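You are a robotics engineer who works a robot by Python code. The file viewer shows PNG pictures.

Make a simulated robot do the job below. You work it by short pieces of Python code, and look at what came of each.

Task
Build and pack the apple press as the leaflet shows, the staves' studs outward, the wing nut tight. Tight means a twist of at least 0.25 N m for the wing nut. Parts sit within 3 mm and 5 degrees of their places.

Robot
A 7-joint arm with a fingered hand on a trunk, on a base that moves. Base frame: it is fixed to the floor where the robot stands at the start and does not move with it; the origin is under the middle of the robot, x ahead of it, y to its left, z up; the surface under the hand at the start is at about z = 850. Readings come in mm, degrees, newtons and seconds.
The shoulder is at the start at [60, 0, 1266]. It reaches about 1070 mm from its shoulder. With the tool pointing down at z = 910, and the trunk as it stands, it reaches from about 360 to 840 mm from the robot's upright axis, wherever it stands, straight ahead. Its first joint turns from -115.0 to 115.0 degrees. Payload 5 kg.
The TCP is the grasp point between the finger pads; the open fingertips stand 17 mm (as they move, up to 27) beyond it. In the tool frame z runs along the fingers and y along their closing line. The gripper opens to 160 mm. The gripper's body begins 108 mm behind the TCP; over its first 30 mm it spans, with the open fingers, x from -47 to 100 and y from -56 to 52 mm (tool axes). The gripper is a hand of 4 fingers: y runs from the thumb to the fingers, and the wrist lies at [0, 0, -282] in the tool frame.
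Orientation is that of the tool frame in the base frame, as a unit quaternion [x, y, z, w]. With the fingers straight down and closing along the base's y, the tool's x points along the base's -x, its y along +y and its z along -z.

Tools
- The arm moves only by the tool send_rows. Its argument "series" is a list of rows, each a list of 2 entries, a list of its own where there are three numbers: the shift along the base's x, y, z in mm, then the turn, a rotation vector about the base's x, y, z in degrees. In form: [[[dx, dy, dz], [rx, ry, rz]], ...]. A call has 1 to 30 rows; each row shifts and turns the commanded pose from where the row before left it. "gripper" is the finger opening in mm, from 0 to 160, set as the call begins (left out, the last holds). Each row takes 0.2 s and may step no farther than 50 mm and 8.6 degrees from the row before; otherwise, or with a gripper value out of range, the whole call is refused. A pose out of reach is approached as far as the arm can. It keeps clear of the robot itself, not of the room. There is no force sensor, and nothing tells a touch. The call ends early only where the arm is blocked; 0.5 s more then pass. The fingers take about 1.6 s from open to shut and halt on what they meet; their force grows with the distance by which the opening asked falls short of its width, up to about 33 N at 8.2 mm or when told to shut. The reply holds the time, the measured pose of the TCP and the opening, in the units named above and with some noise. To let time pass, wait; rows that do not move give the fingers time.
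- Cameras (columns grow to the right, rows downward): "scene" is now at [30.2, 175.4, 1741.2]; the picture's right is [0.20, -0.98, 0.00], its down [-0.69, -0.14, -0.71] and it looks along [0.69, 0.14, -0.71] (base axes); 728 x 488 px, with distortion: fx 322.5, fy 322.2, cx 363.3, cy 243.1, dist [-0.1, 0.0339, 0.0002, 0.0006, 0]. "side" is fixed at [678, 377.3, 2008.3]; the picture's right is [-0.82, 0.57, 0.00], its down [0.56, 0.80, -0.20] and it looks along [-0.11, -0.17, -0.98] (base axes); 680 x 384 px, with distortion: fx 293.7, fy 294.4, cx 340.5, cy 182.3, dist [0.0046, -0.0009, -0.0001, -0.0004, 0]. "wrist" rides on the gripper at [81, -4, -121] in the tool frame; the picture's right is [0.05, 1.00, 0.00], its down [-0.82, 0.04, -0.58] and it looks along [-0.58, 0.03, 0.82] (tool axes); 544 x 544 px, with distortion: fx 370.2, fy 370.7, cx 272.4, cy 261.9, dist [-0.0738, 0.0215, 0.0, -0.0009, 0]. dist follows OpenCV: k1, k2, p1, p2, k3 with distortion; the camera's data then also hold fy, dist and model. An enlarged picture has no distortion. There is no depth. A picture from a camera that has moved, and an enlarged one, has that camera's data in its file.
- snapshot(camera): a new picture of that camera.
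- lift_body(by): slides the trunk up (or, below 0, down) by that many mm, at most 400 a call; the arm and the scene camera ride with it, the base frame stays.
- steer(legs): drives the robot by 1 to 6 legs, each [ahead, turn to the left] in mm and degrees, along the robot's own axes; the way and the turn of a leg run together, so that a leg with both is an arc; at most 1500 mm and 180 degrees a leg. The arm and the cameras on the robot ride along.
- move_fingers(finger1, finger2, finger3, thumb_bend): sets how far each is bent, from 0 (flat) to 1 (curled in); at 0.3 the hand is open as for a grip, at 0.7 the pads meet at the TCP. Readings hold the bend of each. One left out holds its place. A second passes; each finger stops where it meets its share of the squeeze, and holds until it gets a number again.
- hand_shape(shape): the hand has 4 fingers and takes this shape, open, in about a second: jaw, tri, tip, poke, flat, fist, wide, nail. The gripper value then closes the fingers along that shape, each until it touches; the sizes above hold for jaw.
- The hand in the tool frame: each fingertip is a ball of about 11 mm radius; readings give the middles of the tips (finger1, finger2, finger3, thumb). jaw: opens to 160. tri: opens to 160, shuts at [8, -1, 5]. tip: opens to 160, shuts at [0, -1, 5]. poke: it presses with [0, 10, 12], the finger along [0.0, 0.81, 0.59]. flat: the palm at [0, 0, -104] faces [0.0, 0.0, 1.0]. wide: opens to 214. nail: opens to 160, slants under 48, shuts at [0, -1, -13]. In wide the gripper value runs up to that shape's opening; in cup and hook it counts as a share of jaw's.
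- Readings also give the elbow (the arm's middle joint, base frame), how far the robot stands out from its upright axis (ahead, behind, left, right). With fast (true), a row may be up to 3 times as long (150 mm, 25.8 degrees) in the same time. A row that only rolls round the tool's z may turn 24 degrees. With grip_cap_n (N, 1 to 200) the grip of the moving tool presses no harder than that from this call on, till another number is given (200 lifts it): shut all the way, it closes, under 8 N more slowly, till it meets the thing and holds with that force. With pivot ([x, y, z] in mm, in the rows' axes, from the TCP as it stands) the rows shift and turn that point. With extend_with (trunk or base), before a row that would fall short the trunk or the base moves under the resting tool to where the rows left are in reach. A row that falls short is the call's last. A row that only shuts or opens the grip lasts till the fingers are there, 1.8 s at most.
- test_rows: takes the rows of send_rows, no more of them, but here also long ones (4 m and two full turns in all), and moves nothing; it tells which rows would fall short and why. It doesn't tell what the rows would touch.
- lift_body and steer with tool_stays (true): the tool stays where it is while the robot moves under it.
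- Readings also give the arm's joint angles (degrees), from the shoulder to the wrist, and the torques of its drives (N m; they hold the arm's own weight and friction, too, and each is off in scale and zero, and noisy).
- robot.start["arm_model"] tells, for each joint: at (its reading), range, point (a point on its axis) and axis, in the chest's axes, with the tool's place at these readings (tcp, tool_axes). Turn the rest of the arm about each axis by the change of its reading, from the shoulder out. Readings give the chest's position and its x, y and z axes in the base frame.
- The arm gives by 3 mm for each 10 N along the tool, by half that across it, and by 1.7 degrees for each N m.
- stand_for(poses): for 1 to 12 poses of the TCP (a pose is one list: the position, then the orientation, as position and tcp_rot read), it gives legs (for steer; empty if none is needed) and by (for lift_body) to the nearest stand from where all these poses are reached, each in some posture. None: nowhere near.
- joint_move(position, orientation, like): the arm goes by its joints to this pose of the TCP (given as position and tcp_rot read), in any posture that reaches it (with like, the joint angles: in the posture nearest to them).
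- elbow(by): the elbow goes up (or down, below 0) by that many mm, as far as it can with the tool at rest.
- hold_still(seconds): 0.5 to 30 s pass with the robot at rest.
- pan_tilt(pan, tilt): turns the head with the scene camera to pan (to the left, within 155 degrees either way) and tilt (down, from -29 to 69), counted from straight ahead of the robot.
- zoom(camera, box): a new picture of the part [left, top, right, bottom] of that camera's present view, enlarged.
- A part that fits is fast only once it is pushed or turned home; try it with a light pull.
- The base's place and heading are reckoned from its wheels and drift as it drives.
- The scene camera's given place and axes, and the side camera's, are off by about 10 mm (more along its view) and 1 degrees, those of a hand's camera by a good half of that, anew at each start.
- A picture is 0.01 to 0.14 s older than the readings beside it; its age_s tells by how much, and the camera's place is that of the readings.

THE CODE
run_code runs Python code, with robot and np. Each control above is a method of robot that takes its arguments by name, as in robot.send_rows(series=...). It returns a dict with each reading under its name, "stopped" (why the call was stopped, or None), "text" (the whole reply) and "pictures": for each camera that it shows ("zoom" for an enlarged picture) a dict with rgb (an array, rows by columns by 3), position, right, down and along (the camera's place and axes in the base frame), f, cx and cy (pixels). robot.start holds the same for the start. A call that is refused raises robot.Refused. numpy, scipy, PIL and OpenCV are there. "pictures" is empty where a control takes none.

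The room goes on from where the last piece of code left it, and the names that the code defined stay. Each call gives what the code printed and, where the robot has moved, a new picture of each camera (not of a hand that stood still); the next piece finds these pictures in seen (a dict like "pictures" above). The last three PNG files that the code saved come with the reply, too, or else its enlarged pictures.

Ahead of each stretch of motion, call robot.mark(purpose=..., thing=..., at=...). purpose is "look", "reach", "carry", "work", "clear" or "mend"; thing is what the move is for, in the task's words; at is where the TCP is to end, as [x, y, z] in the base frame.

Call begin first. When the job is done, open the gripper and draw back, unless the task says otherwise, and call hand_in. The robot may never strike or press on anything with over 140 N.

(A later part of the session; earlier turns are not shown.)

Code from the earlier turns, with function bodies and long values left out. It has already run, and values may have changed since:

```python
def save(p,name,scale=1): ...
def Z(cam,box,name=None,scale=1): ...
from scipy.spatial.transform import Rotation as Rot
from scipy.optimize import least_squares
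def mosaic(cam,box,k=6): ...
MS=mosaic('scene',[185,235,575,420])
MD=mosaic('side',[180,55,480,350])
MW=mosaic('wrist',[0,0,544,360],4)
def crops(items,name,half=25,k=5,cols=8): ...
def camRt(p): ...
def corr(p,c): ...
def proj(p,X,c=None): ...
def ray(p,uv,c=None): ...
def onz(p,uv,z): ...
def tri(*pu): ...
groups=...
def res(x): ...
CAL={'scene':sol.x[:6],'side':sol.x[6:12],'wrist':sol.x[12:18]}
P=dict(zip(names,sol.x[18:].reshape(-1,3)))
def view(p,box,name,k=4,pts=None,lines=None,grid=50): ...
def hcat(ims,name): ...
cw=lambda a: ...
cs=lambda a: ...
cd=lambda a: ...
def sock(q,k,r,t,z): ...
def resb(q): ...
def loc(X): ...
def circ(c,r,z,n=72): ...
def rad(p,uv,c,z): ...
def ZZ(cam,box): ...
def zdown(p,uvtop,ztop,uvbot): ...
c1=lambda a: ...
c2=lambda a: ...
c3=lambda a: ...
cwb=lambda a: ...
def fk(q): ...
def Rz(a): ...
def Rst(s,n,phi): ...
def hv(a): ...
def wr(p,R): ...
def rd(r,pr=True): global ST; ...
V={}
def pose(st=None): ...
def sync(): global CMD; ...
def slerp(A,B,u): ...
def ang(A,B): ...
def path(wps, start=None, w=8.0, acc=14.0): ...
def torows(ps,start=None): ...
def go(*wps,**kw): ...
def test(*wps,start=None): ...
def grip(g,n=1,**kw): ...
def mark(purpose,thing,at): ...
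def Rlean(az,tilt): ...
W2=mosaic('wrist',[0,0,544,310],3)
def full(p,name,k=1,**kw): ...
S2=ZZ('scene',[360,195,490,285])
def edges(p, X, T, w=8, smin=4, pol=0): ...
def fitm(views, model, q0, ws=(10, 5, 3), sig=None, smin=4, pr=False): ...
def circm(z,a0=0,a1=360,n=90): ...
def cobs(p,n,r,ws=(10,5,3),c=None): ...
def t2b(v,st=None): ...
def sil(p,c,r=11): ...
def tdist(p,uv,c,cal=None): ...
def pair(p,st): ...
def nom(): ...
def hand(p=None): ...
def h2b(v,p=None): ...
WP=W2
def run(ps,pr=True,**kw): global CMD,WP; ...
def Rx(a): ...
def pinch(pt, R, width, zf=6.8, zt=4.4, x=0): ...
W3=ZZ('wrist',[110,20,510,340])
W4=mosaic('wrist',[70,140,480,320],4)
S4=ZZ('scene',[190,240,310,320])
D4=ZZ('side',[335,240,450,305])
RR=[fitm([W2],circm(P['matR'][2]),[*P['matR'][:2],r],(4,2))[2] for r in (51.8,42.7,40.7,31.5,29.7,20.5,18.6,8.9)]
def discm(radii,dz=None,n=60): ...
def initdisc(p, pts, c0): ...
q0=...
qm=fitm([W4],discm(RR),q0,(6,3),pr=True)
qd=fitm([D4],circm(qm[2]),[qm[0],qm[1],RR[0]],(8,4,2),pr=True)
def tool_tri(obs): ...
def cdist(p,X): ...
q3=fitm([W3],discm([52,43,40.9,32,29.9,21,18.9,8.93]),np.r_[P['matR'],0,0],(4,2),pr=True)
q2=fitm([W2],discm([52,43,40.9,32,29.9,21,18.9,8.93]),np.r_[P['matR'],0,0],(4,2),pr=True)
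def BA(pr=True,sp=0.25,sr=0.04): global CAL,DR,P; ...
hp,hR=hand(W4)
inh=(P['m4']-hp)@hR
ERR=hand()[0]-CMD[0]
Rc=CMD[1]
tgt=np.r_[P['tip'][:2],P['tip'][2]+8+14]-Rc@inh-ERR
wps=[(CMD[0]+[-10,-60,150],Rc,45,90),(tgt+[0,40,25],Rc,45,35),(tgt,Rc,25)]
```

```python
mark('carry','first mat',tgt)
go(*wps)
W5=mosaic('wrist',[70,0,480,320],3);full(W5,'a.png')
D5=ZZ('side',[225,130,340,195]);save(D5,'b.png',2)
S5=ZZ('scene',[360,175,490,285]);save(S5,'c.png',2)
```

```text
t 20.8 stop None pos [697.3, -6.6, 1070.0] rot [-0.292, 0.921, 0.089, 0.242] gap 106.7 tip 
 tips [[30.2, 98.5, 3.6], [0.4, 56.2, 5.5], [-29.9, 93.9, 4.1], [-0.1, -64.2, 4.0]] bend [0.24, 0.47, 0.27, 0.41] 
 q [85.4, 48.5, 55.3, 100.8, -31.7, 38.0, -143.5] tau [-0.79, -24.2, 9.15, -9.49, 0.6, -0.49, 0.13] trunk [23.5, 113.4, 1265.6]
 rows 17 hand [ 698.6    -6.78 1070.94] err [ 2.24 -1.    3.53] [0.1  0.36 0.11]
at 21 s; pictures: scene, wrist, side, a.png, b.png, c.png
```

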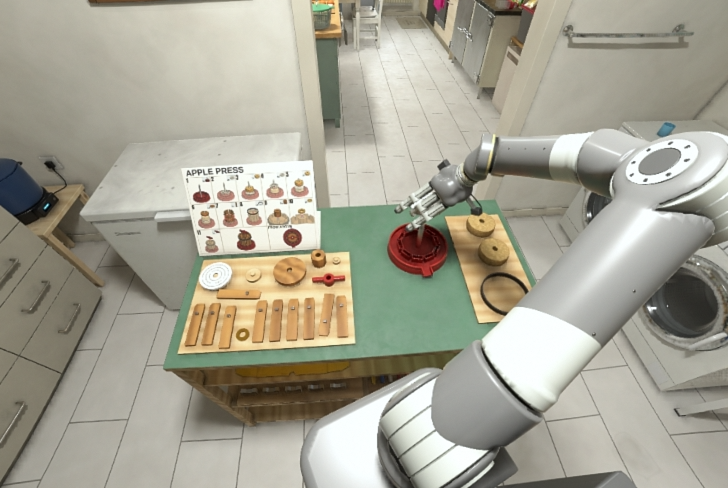

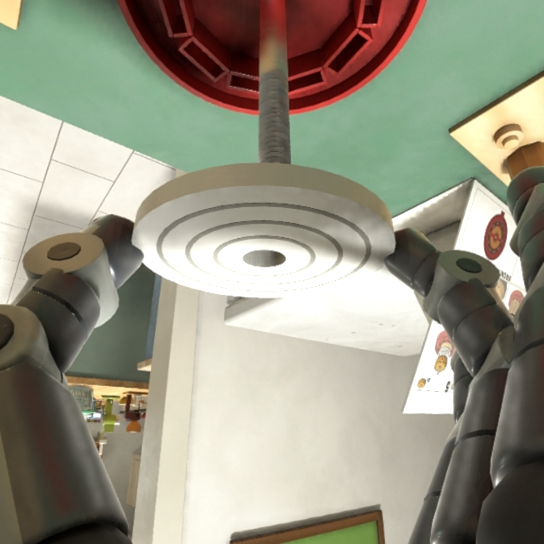

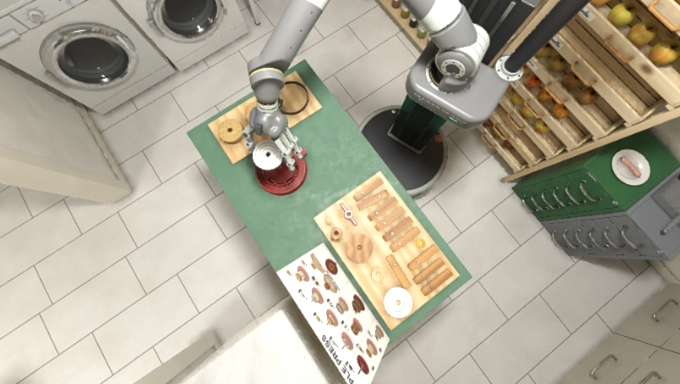

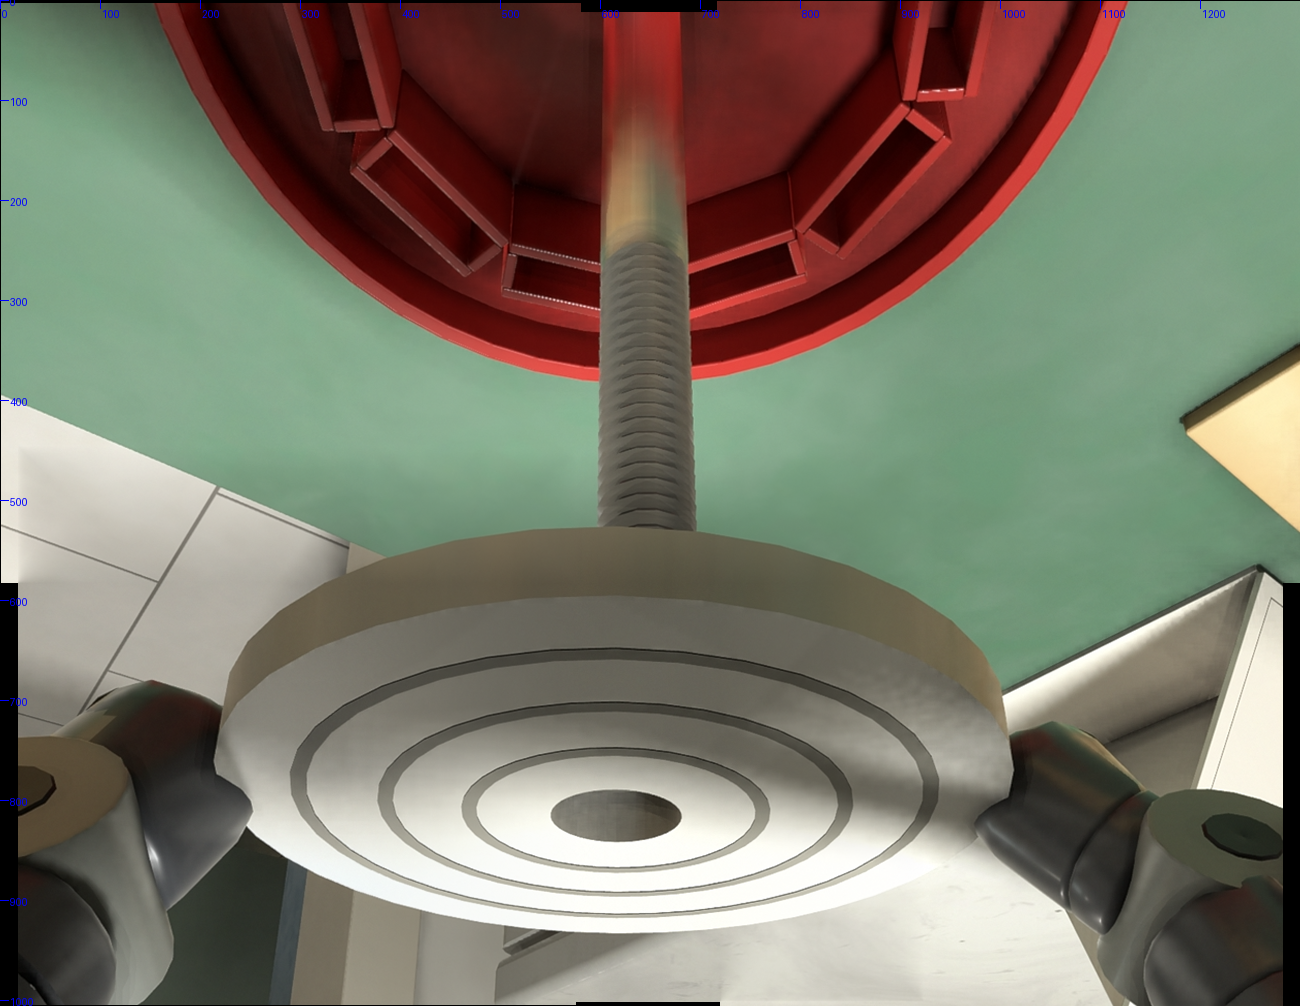

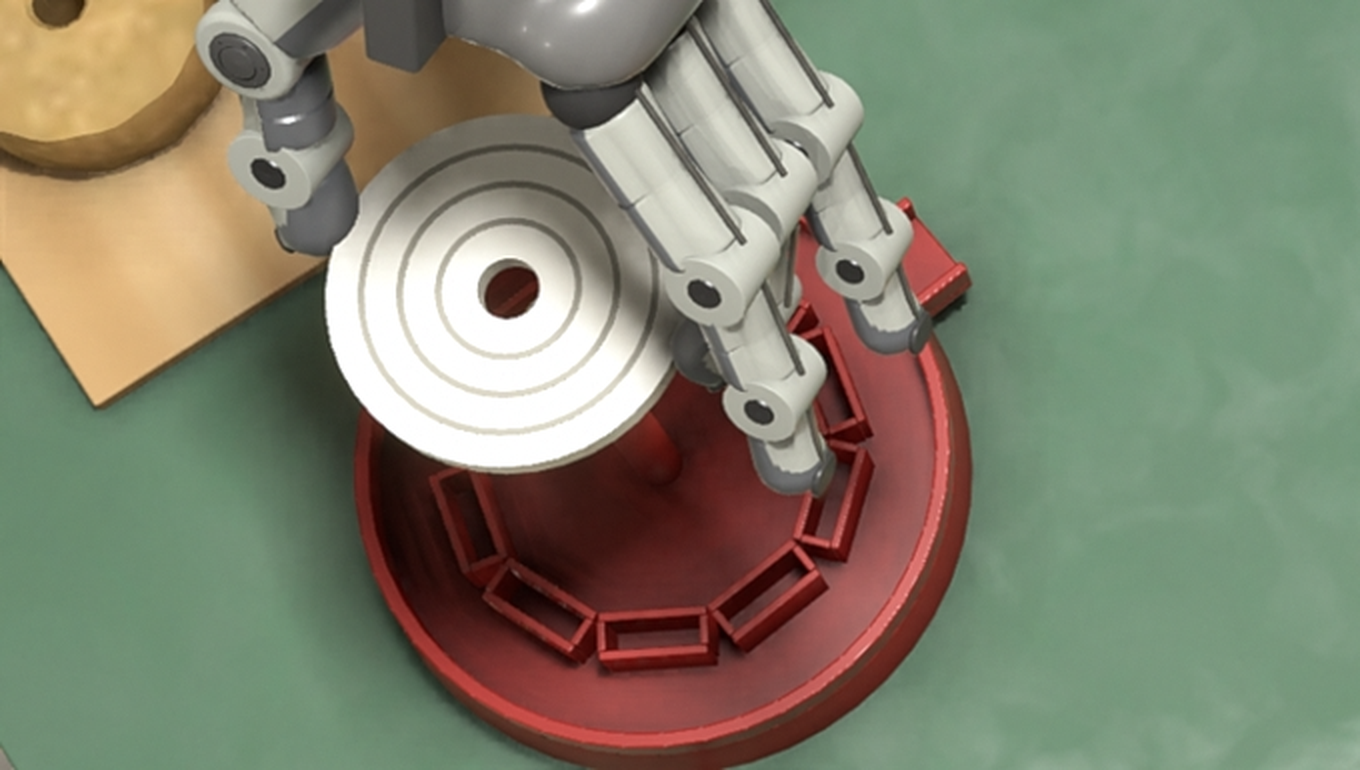

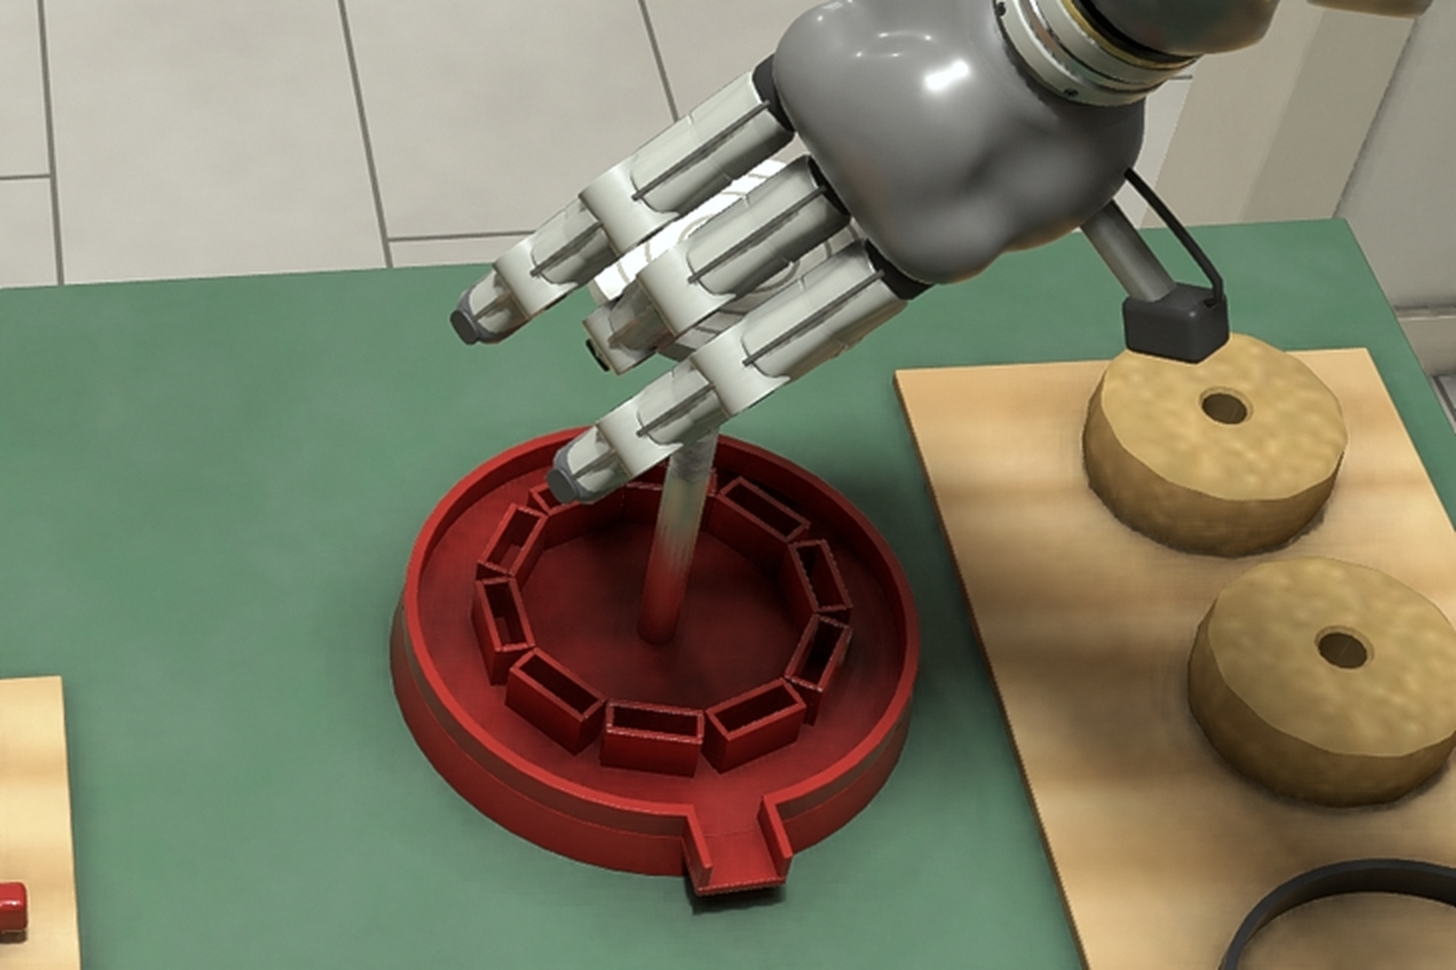

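```python
def seg(a,b,n,m=0.15):
    a=np.array(a,float);b=np.array(b,float);u=np.linspace(m,1-m,n)[:,None];return a+(b-a)*u,np.tile((b-a)/np.linalg.norm(b-a),(n,1))
def rect(r0,r1,h,n=(8,3)):
    c=[(r0,-h,0),(r1,-h,0),(r1,h,0),(r0,h,0)];S=[seg(c[i],c[(i+1)%4],n[1] if i%2==0 else n[0],.25 if i%2==0 else .1) for i in range(4)]
    return np.concatenate([s[0] for s in S]),np.concatenate([s[1] for s in S])
def sockm(z,ks=range(10),dims=None):
    def m(q,p):
        d=q[3:9] if dims is None else np.array(dims)*q[3]
        A=rect(*d[:3]);B=rect(*d[3:]);U=np.r_[A[0],B[0]];T=np.r_[A[1],B[1]]
        return np.concatenate([U@Rz(q[2]+36*k).T for k in ks])+[q[0],q[1],z],np.concatenate([T@Rz(q[2]+36*k).T for k in ks])
    return m
def ep0(p):
    q=dict(p);Q=Rz(DR[2])
    for k in('right','down','along'): q[k]=Q@p[k]
    q['position']=Q@p['position']+[DR[0],DR[1],0];return q
MW1=ep0(MW);MS1=ep0(MS)
ZS=893.9
qs=fitm([MW1],sockm(ZS),[702.6,-3.9,23.1,58,67.6,15.7,55.2,70.4,17.6],(4,3,2),pr=True)
SD=qs[3:].copy()
def socklines(q,z=None,ks=range(10)):
    return [np.array([[r,t,0] for r,t in((SD[0],-SD[2]),(SD[1],-SD[2]),(SD[1],SD[2]),(SD[0],SD[2]),(SD[0],-SD[2]))])@Rz(q[2]+36*k).T+[q[0],q[1],z or ZS] for k in ks]
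def sobs(p,ks,q0=None,ws=(3,2),ep=False):
    pp=ep0(p) if ep else p
    q=fitm([pp],sockm(ZS,ks,SD),np.r_[(qs if q0 is None else q0)[:3],1],ws,pr=True)
    return {'k%d'%k:tuple(proj(pp,np.r_[q[:2],ZS]+62.8*q[3]*hv(q[2]+36*k))) for k in ks},q
V['W']['obs'].update(sobs(MW,range(10),ep=True)[0])
V['S']['obs'].update(sobs(MS,[0,1,2,3,4,5,6,7,8],ep=True,ws=(2,1.5))[0])
V['D']['obs'].update(sobs(MD,range(10),ws=(2,1.5))[0])
V['S2']['obs'].update(sobs(S2,range(10),ws=(2,1.5))[0])
view(W5,[100,0,1300,500],'a.png',1.5,lines=socklines(qs),pts=[P['LBfr'],P['peg']])
view(MW1,[370,700,940,1210],'b.png',2,lines=socklines(qs))
```

```text
fit [702.05  -3.44  22.9   57.87  68.01  15.63  55.06  70.81  18.13] n 432 med 0.14 inl 0.98
  fit [702.05  -3.44  22.9    1.  ] n 432 med 0.14 inl 0.99
  fit [702.96  -4.12  22.9    1.  ] n 395 med 0.11 inl 1.0
  fit [702.78  -3.78  22.95   1.  ] n 435 med 0.22 inl 1.0
  fit [702.42  -3.1   22.93   1.  ] n 421 med 0.14 inl 1.0
at 21 s; pictures: a.png, b.png
```

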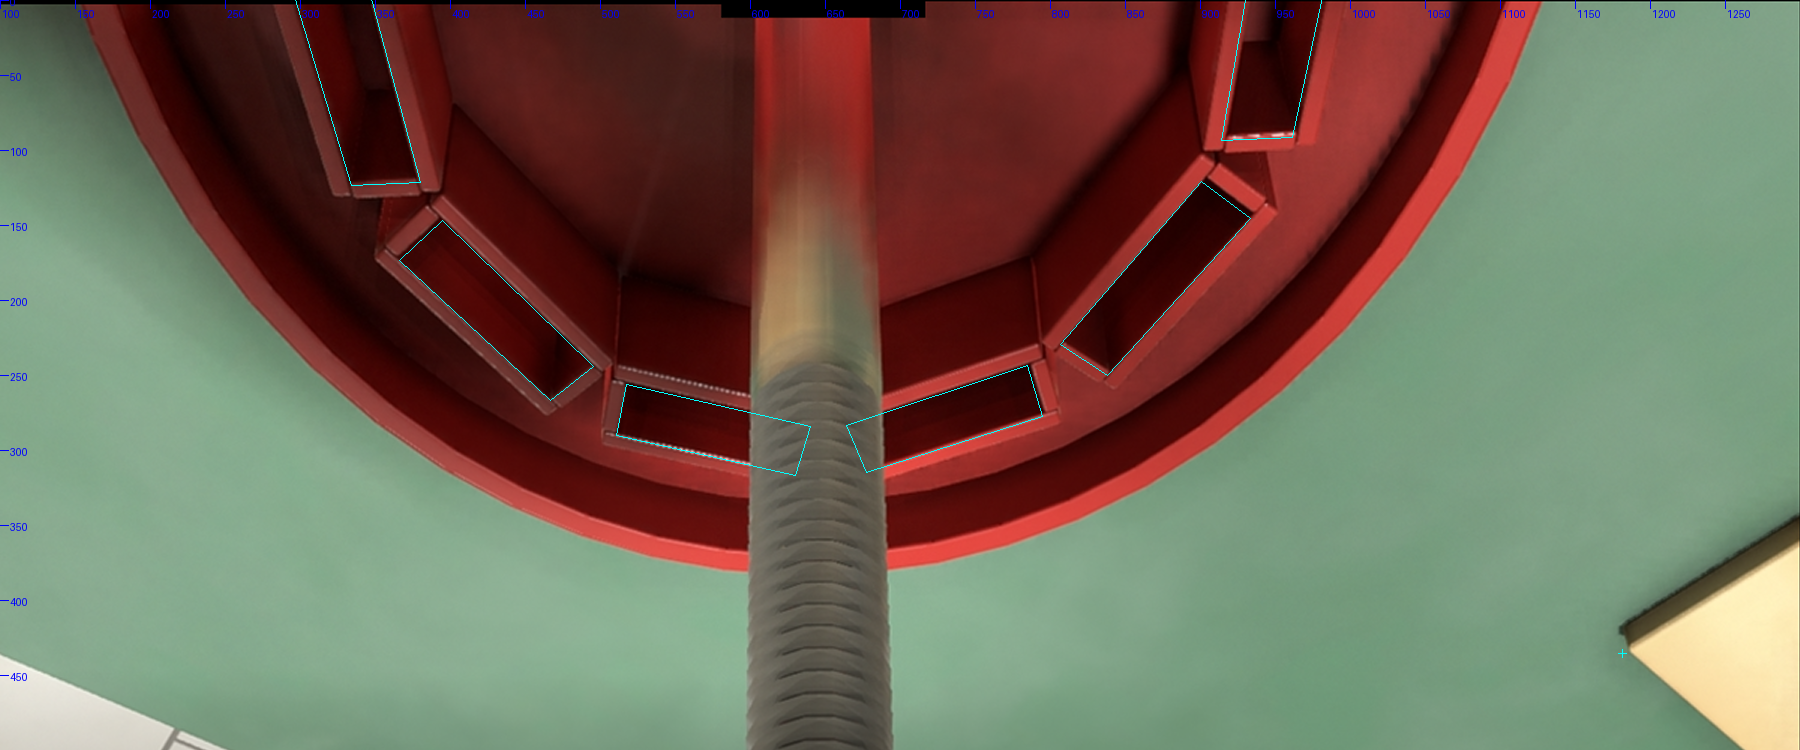

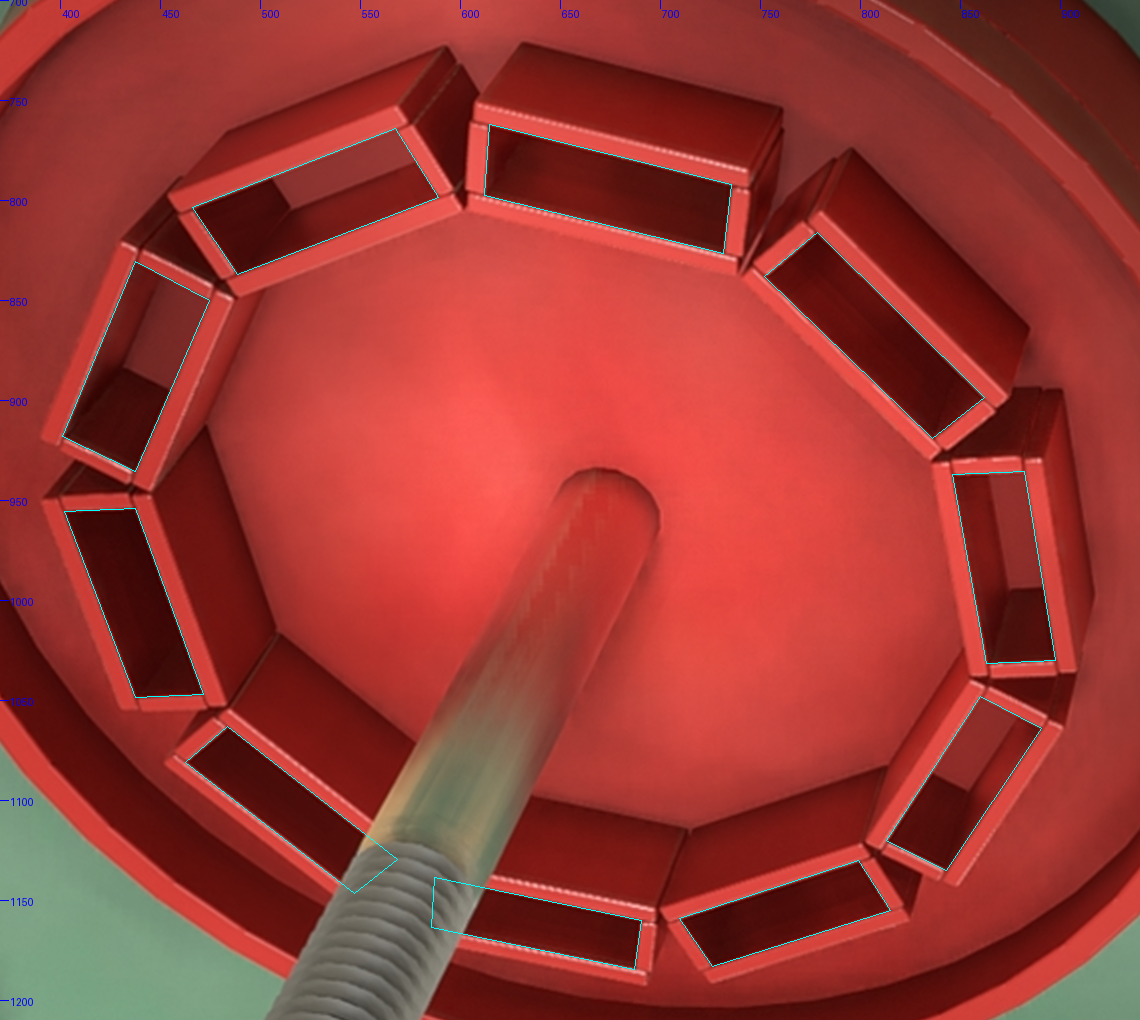

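```python
o,_=sobs(W5,[8,9,0,1,2,3],ws=(4,2));o={k:v for k,v in o.items() if k not in('k8','k3')};o['LBfr']=(1186,431)
V['W5']=dict(p=W5,ep=1,s=.8,obs=o)
groups.append(['k%d'%k for k in range(10)])
MATR=[52,43,40.9,32,29.9,21,18.9,8.93]
q0=initdisc(W5,[((615,596),52),((214,760),52),((1014,770),52),((620,933),52),((551,815),8.9),((682,817),8.9),((617,842),8.9),((615,790),8.9),((290,778),43),((939,785),43),((615,648),43)],h2b(inh))
qm=fitm([W5],discm(MATR),q0,(5,3),pr=True)
qd=fitm([D5],circm(qm[2]),[qm[0],qm[1],43],(3,2),pr=True)
V['W5']['obs']['m5']=tuple(proj(W5,qm[:3]));V['W5']['dist']={'m5':cdist(W5,qm[:3])}
qd5=fitm([D5],discm([43,32,21]),qm,(2,1.5),sig=np.array([5,5,.01,.01,.01]),pr=True)
V['D5']=dict(p=D5,ep=1,s=.5,obs={'m5':(509/2,288.5/2)})
BA(4)
KC=np.mean([P['k%d'%k] for k in range(10)],0);print('ring',KC,'tip',P['tip'],'mat',P['m5'],(P['m5']-hand()[0])@hand()[1])
```

```text
fit [701.37  -4.    22.99   1.01] n 206 med 0.21 inl 0.97
  fit [ 704.94   -6.48 1070.99   -0.76    1.59] n 475 med 0.3 inl 0.99
  fit [705.74  -6.94  42.38] n 84 med 0.47 inl 0.77
  fit [ 704.76   -6.62 1070.99   -0.76    1.59] n 113 med 0.42 inl 0.91
CAL {'scene': array([-5.87, -6.29, 18.61,  0.12, -0.15, -0.48]), 'side': array([-2.99, -1.2 , -9.35,  0.51,  0.28,  0.25]), 'wrist': array([-0.85, -1.61, -1.47, -0.09, -0.03,  0.57])} drift [ 0.04 -1.41 -0.16] 
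 sd wrist [0.4  0.83 0.79 0.07 0.05 0.06] tip [ 701.03   -4.3  1045.36] sd [0.8 0.7 1. ] board 858.6514545296595 ds [ 0.8 -1.1 -0.8  0.4]
  W4 rms 0.13 worst m4 [-0.11 -0.15] e [-0.06 -0.09 -0.16  0.01 -0.    0.  ]
  D4 rms 0.33 worst plate [0.22 0.52] e [ 0. -0. -0. -0. -0.  0.]
  W5 rms 0.42 worst LBfr [-0.3  1.3] e [-0.06 -0.05  0.11 -0.01 -0.03  0.01]
  D5 rms 0.20 worst m5 [-0.15 -0.24] e [ 0. -0. -0.  0.  0.  0.]
ring [701.13  -4.32 893.39] tip [ 701.03   -4.3  1045.36] mat [ 704.9    -6.82 1069.98] [-3.99 -3.72  3.29]
at 21 s; pictures: none, as the robot has not moved
```

```python
MW1=ep0(MW)
def rimm(q,p):
    a=np.radians(np.linspace(-150,150,60));X=np.r_[np.c_[q[1]*np.cos(a),q[1]*np.sin(a),0*a],np.c_[q[2]*np.cos(a),q[2]*np.sin(a),0*a]]+[KC[0],KC[1],q[0]]
    return X,np.tile(np.c_[-np.sin(a),np.cos(a),0*a],(2,1))
print('rim',tri((MW1,(632,641)),(S2,(775/2,762/2))),tri((MW1,(513,647)),(S2,(676/2,782/2))))
d=np.r_[KC[:2]-P['m5'][:2],0]
p1=CMD[0]+d+[0,0,-9];p2=p1+[0,0,-30];print(d,p1)
mark('carry','first mat',p1+[0,0,-145])
go((p1,None,12),(p2,None,10))
W6=ZZ('wrist',[110,60,430,380]);save(W6,'a.png',1.5)
```

```text
rim [604.98 -12.44 881.81] [586.15   1.34 919.43]
[-3.77  2.5   0.  ] [ 692.58   -3.28 1058.41]
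t 22.2 stop None pos [692.7, -2.3, 1029.7] rot [-0.293, 0.921, 0.088, 0.242] gap 106.6 tip 
 tips [[30.2, 98.5, 3.6], [0.4, 56.2, 5.5], [-29.9, 93.9, 4.1], [-0.1, -64.2, 4.0]] bend [0.24, 0.47, 0.27, 0.41] 
 q [83.9, 51.1, 52.5, 102.4, -32.6, 32.8, -141.5] tau [-0.81, -24.85, 9.57, -8.48, 0.68, -0.64, 0.13] trunk [23.5, 113.3, 1265.6]
 rows 5 hand [ 693.78   -3.08 1029.53] err [1.2  0.2  1.12] [0.   0.33 0.11]
at 22 s; pictures: scene, wrist, side, a.png
```

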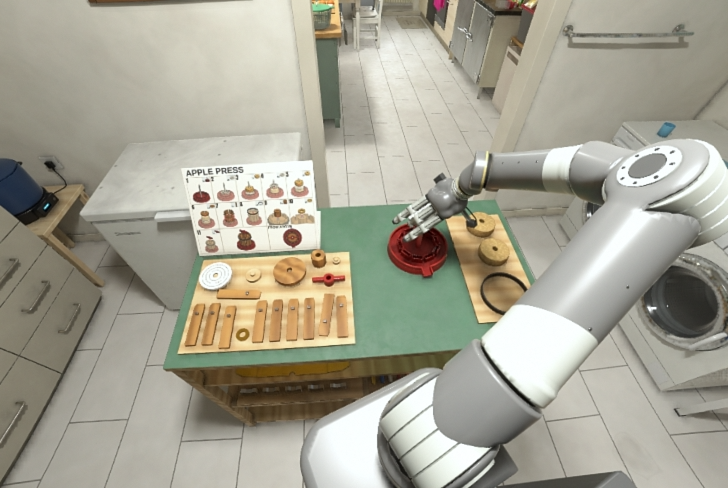

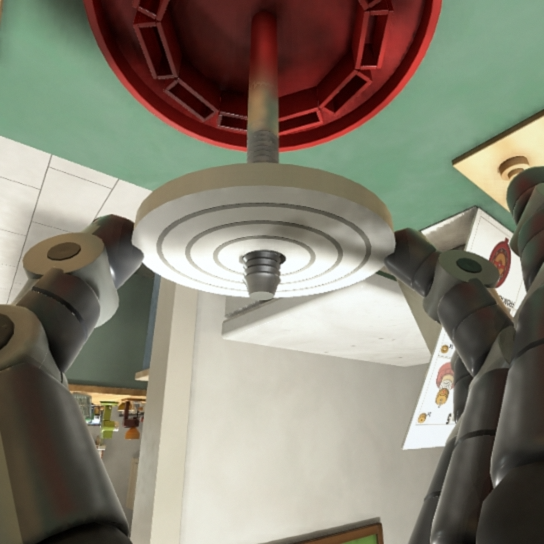

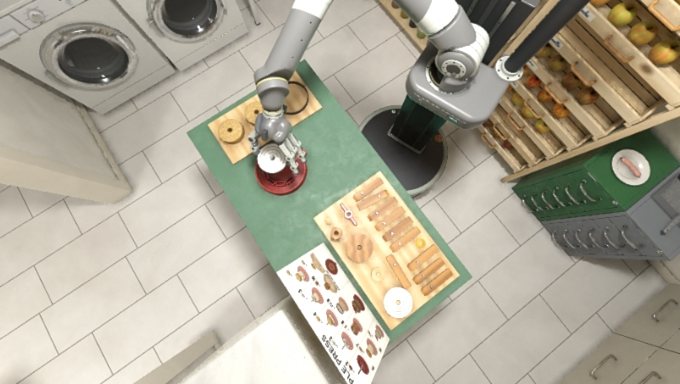

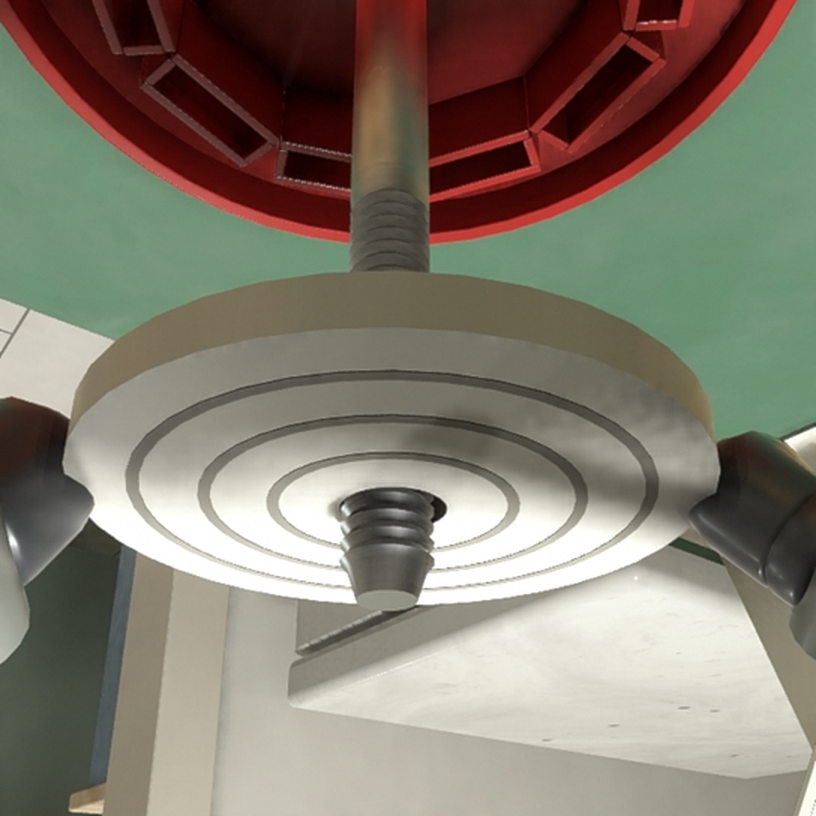

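```python
rm=tri((MW1,(627,655)),(S2,(688/2,769/2)));print('rim',rm,np.linalg.norm(rm[:2]-KC[:2]))
V['W6']=dict(p=W6,ep=1,s=.6,obs=dict(sobs(W6,[9,2],ws=(3,2))[0],tip=(385/1.5,600/1.5)))
tz=h2b(ST['fingertips'])[:,2];print(tz)
dz=max(910.5-tz[3],max(rm[2],884)+12.5-tz[0]);print(dz)
p3=CMD[0]+[1,-1.2,dz]
mark('carry','first mat',p3)
go((CMD[0]+[1,-1.2,-25],None,25),(p3,None,25))
print(h2b(ST['fingertips']))
```

```text
rim [605.18   1.33 885.81] 96.11584110955745
  fit [701.75  -3.4   22.8    1.02] n 49 med 0.3 inl 0.88
[1013.39 1025.68 1042.67 1024.83]
-114.33498781944854
t 23.9 stop None pos [694.9, -4.3, 915.0] rot [-0.293, 0.921, 0.088, 0.242] gap 106.7 tip 
 tips [[30.2, 98.5, 3.6], [0.4, 56.2, 5.5], [-29.9, 93.9, 4.1], [-0.1, -64.2, 4.0]] bend [0.24, 0.47, 0.27, 0.41] 
 q [78.8, 61.9, 44.3, 100.1, -35.7, 22.3, -139.1] tau [-1.1, -26.73, 9.36, -6.28, 0.57, -0.66, 0.11] trunk [23.4, 113.2, 1265.6]
 rows 6 hand [694.5   -4.81 914.63] err [ 0.92 -0.33  0.56] [-0.    0.29  0.01]
[[617.16  61.39 898.43]
 [663.71  42.37 910.75]
 [662.81  87.67 927.74]
 [733.47 -55.77 909.96]]
at 24 s; pictures: scene, wrist, side
```

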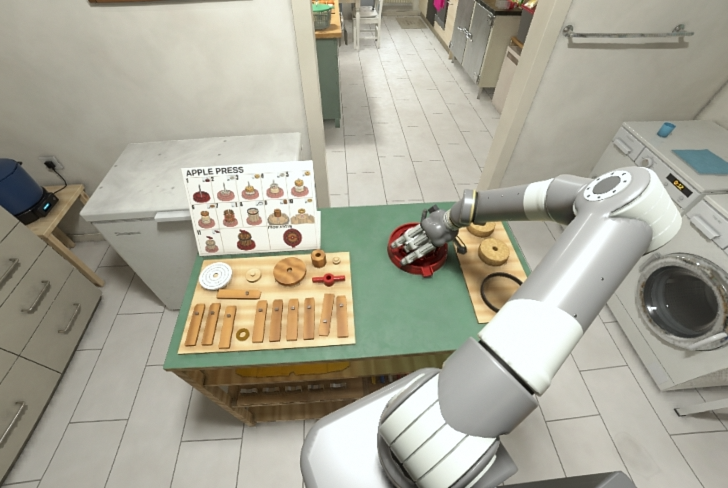

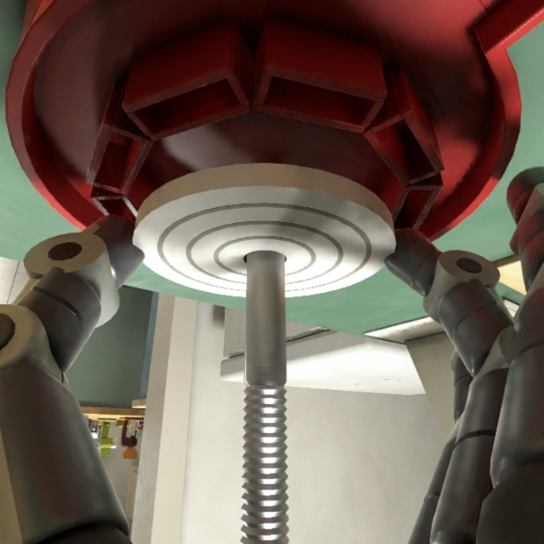

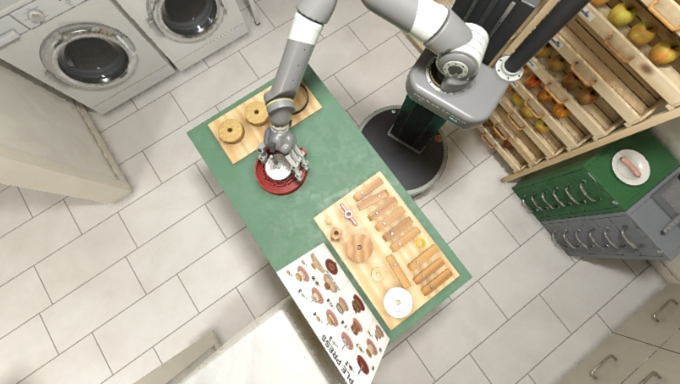

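```python
WT=ZZ('wrist',[190,370,350,540]);WT['st']=dict(ST)
def handpts(tips=None):
    tips=np.array(ST['fingertips'] if tips is None else tips,float);S=[]
    for i,t in enumerate(tips):
        sg=-1 if i==3 else 1;y=abs(t[1]);r=12.5 if i==3 else 10.5
        J=[np.array([t[0],sg*36,-108]),np.array([t[0],sg*(0.55*y+38),-55-max(0,60-y)*.12]),np.array([t[0],t[1]+sg*np.interp(y,[11,70,125],[19,12,-6]),t[2]-20]),t]
        for a,b,ra,rb in zip(J,J[1:],(14,14,r+2),(14,r+2,r)):
            for u in np.linspace(0,1,5): S.append(np.r_[a+(b-a)*u,ra+(rb-ra)*u])
    for x in(-22,22):
        for y in(-31,0,27):
            for z in(-130,-150): S.append([x,y,z,26])
    S+=[[86,-4,-126,21],[62,-4,-135,12],[-60,0,-137,11],[-58,0,-155,11],[0,0,-190,45],[0,0,-235,60],[0,0,-282,68]]
    return np.array(S,float)
OB={}
def cyl(c,r,z0,z1): return lambda X:(lambda a,b:np.where((a<0)&(b<0),np.maximum(a,b),np.hypot(np.maximum(a,0),np.maximum(b,0))))(np.hypot(X[:,0]-c[0],X[:,1]-c[1])-r,np.maximum(X[:,2]-z1,z0-X[:,2]))
def box(c,R,h):
    def f(X):
        d=np.abs((X-c)@R)-h;return np.linalg.norm(np.maximum(d,0),axis=1)+np.minimum(d.max(1),0)
    return f
ZB=P['LBfr'][2]
OB['table']=box(np.array([640,190,800.]),np.eye(3),np.array([310,575,ZB-800]))
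OB['spindle']=cyl(KC,8,870,1045.5);OB['tray']=cyl(KC,100,850,886);OB['sockets']=cyl(KC,72,850,893.5)
e=np.array([151,0,257.]);e/=np.linalg.norm(e)
OB['leaflet']=box(np.array([800,542,987.]),np.stack([e,[0,1,0],np.cross(e,[0,1,0])],1),np.array([152,212,3]))
for n,r in(('cakeF',50),('cakeN',50),('plate',52),('matL',52),('block',24),('peg',13)): OB[n]=cyl(P[n],r,850,P[n][2]+(1.5 if 'cake' in n else 0))
OB['nut']=box(P['nut']-[0,0,13],Rz(0),np.array([17,53,13]))
OB['hoop']=cyl([501,-249],75,850,873)
def clear(ps,tips=None,skip=(),extra=None):
    H=handpts(tips);out={}
    if extra is not None: H=np.r_[H,extra]
    for i,(p,R) in enumerate(ps):
        X=p+H[:,:3]@R.T
        for n,f in OB.items():
            if n in skip: continue
            d=f(X)-H[:,3];j=d.argmin()
            if n not in out or d[j]<out[n][0]: out[n]=(round(float(d[j]),1),i,H[j,:3].round().tolist())
    print('clear',len(ps),{n:v for n,v in sorted(out.items(),key=lambda a:a[1][0]) if v[0]<25})
def tipsfor(g,spare=(122,-12)): return [[30,*spare],[0,g/2+10,6.5],[-30,*spare],[0,-g/2-12,4.3]]
Rk=Rlean(190,30);pk,Rkt=pinch(np.r_[P['cakeF'][:2],887.5],Rk,96)
pre=pk-Rk[:,2]*70
wps=[(CMD[0]-CMD[1][:,2]*150,None,45,70),(pre+[-20,10,70],Rkt,45,50),(pre,Rkt,30)]
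clear(path(wps+[(pk,Rkt)]),tipsfor(122));clear(path(wps+[(pk,Rkt)]),tipsfor(122,(98,3)));test(*wps,(pk,Rkt))
mark('clear','first mat',wps[0][0])
grip(122,2)
save(WT,'a.png',1.5)
```

```text
clear 14 {'cakeF': (10.5, 13, [0.0, 71.0, 6.0]), 'sockets': (15.4, 0, [0.0, -73.0, 4.0]), 'table': (16.2, 13, [0.0, -73.0, 4.0]), 'tray': (22.9, 0, [0.0, -73.0, 4.0])}
clear 14 {'table': (7.3, 13, [30.0, 98.0, 3.0]), 'cakeF': (10.5, 13, [0.0, 71.0, 6.0]), 'sockets': (15.4, 0, [0.0, -73.0, 4.0]), 'tray': (15.5, 0, [30.0, 98.0, 3.0])}
every row is in reach
fingertips at the last pose, as now bent (base frame): [[737.0, -160.0, 877.0], [771.0, -197.0, 890.0], [789.0, -155.0, 907.0], [792.0, -315.0, 889.0]]
t 25.9 stop None pos [694.9, -4.3, 915.2] rot [-0.292, 0.921, 0.087, 0.243] gap 121.5 tip 
 tips [[30.6, 124.7, -14.1], [0.7, 70.6, 6.4], [-29.7, 124.7, -14.9], [-0.1, -73.2, 4.0]] bend [0.02, 0.4, 0.01, 0.4] 
 q [78.8, 61.8, 44.3, 100.1, -35.7, 22.3, -139.1] tau [-0.96, -26.35, 9.34, -6.88, 0.49, -0.53, 0.14] trunk [23.5, 113.3, 1265.6]
 rows 2 hand [694.55  -4.7  914.98] err [ 0.96 -0.22  0.9 ] [-0.    0.28 -0.01]
at 26 s; pictures: scene, wrist, side, a.png
```

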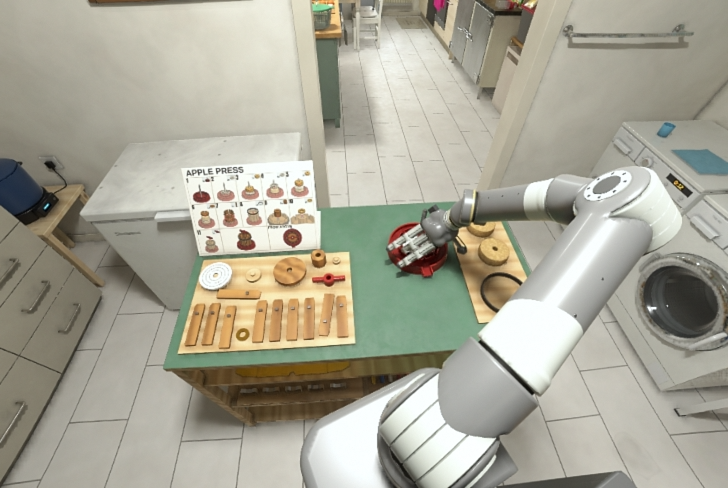

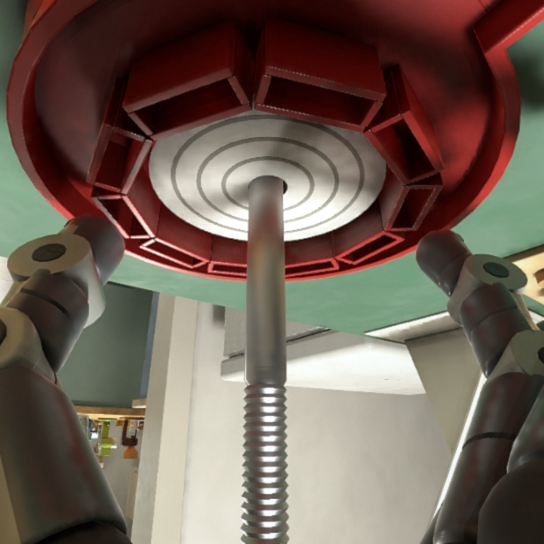

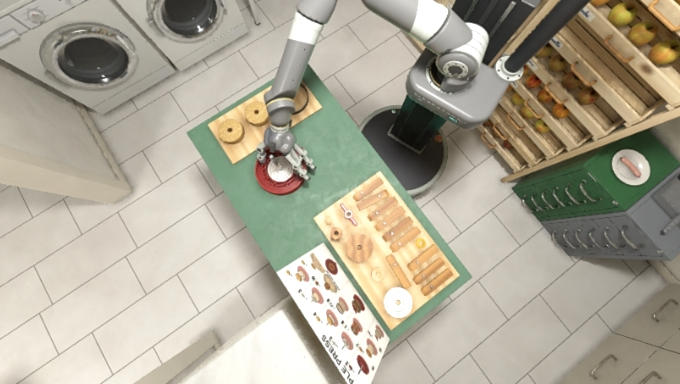

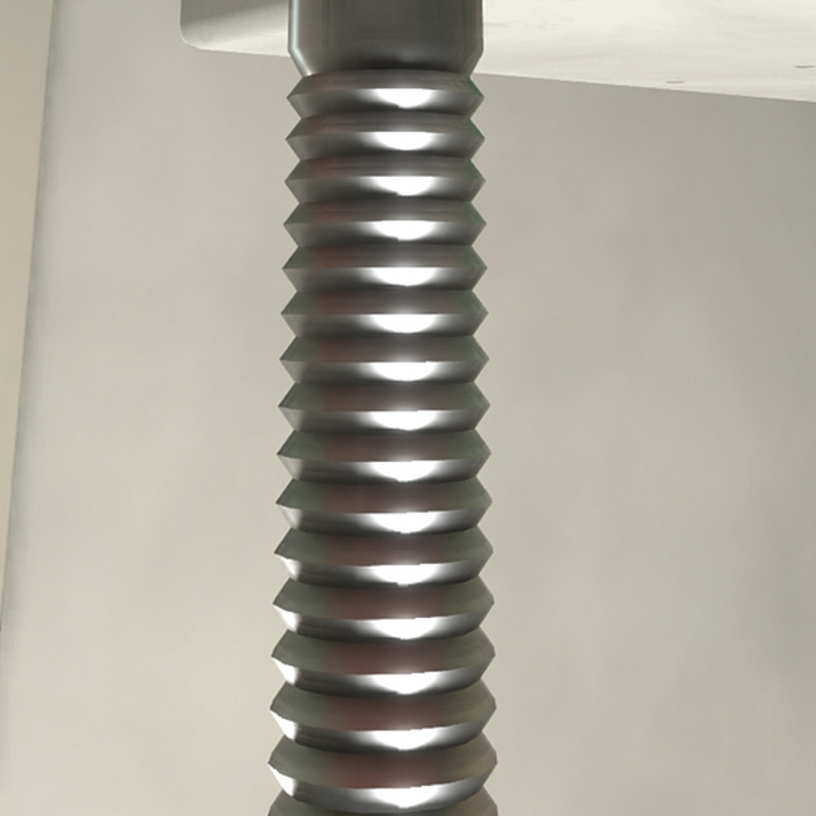

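```python
mark('reach','first pomace cake',pk)
go(*wps)
W7=mosaic('wrist',[60,0,480,300],2.5);full(W7,'a.png',lines=[circ(P['cakeF'],9,P['cakeF'][2]),circ(P['cakeF'],48,P['cakeF'][2]+1.5),circ(P['cakeF'],48,869)],pts=[P['RBfl'],P['RBfr']])
```

```text
t 28.8 stop None pos [743.6, -259.1, 954.9] rot [-0.089, 0.962, 0.034, 0.255] gap 121.5 tip 
 tips [[30.6, 124.7, -14.1], [0.7, 70.6, 6.4], [-29.7, 124.7, -14.9], [-0.1, -73.2, 4.0]] bend [0.02, 0.4, 0.01, 0.4] 
 q [83.4, 67.9, 42.0, 71.0, -32.9, 38.6, -141.6] tau [-0.9, -32.64, 8.23, -9.16, 0.66, -0.58, 0.1] trunk [23.9, 113.7, 1266.3]
 rows 12 hand [ 744.45 -259.1   954.27] err [ 0.88 -0.99  1.3 ] [0.1  0.2  0.26]
at 29 s; pictures: scene, wrist, side, a.png
```

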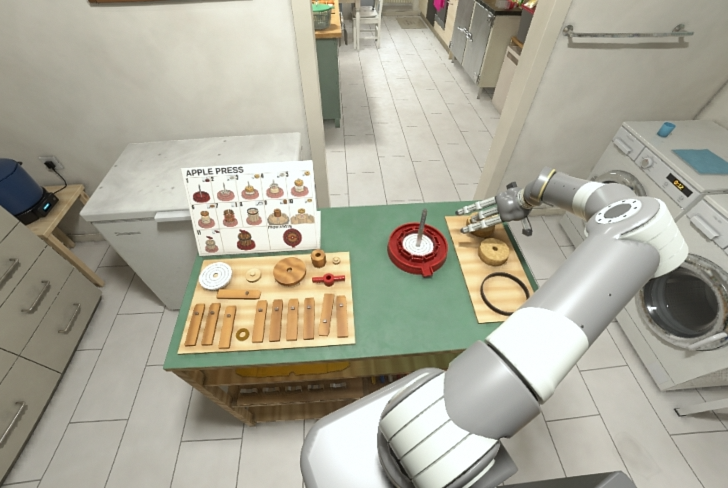

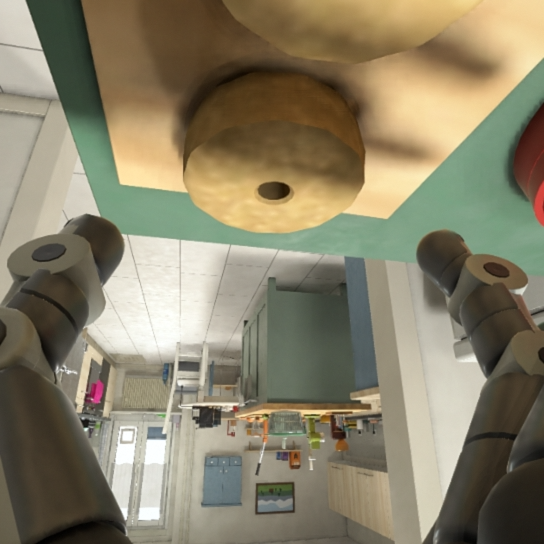

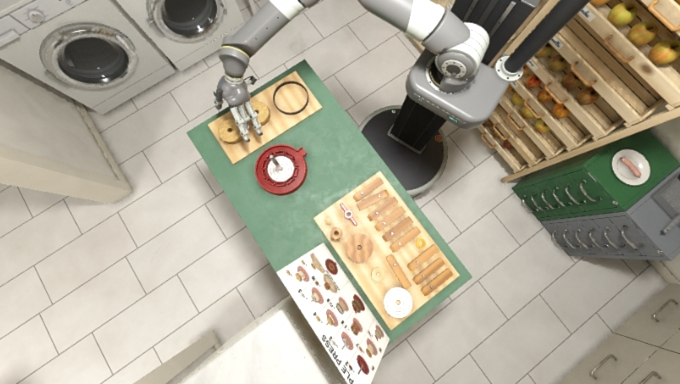

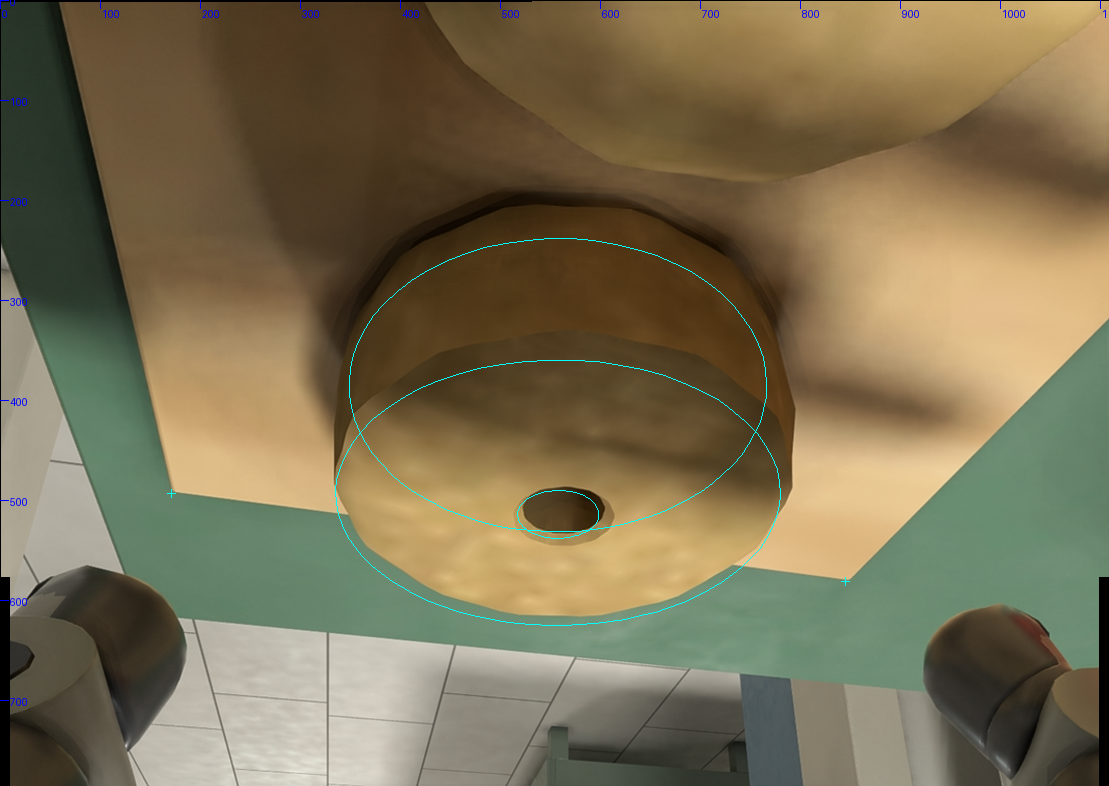

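```python
def circz(a0=0,a1=360,n=72):
    a=np.radians(np.linspace(a0,a1,n,endpoint=False))
    return lambda q,p:(np.c_[q[0]+q[3]*np.cos(a),q[1]+q[3]*np.sin(a),np.full(n,q[2])],np.c_[-np.sin(a),np.cos(a),0*a])
c=tri((W7,(564,516)),(MD,(297,449)),(S2,(1338/2,281/2)));print(c,rad(W7,(614,516),c,c[2]))
O=np.array([onz(W7,uv,c[2]-1) for uv in[(555,333),(440,352),(352,415),(335,487),(370,548),(440,595),(520,615),(610,615),(680,596),(757,547),(792,487),(775,415),(700,355)]])
f=least_squares(lambda q:np.hypot(O[:,0]-q[0],O[:,1]-q[1])-q[2],[780,-250,48]);print(f.x,f.fun)
O2=np.array([onz(MD,uv,c[2]-1) for uv in[(228,455),(240,413),(272,388),(310,384),(350,402),(371,440),(367,478),(340,510),(295,521),(255,505)]])
f2=least_squares(lambda q:np.hypot(O2[:,0]-q[0],O2[:,1]-q[1])-q[2],[780,-250,48]);print(f2.x,f2.fun)
print('bottom',zdown(W7,(555,333),c[2]-1,(555,205)),P['cakeF'])
print(proj(W7,P['RBfl']),proj(W7,P['RBfr']))
hcat([view(MD,[215,370,400,550],None,4),view(MD,[375,265,560,445],None,4)],'a.png')
```

```text
[ 780.59 -251.09  898.43] 11.933618983964799
[ 777.07 -251.12   49.25] [-0.21  0.48  0.28 -0.42 -1.08  0.1   0.63  1.03 -0.14 -0.95 -0.41  0.02  0.68]
[ 780.56 -250.1    49.25] [-0.96  1.6   1.78 -0.42 -1.88 -1.21  1.03  2.19  0.27 -2.4 ]
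bottom 865.8033275344818 [ 780.78 -251.44  897.53]
[845.1  581.97] [171.68 493.8 ]
at 29 s; pictures: a.png
```

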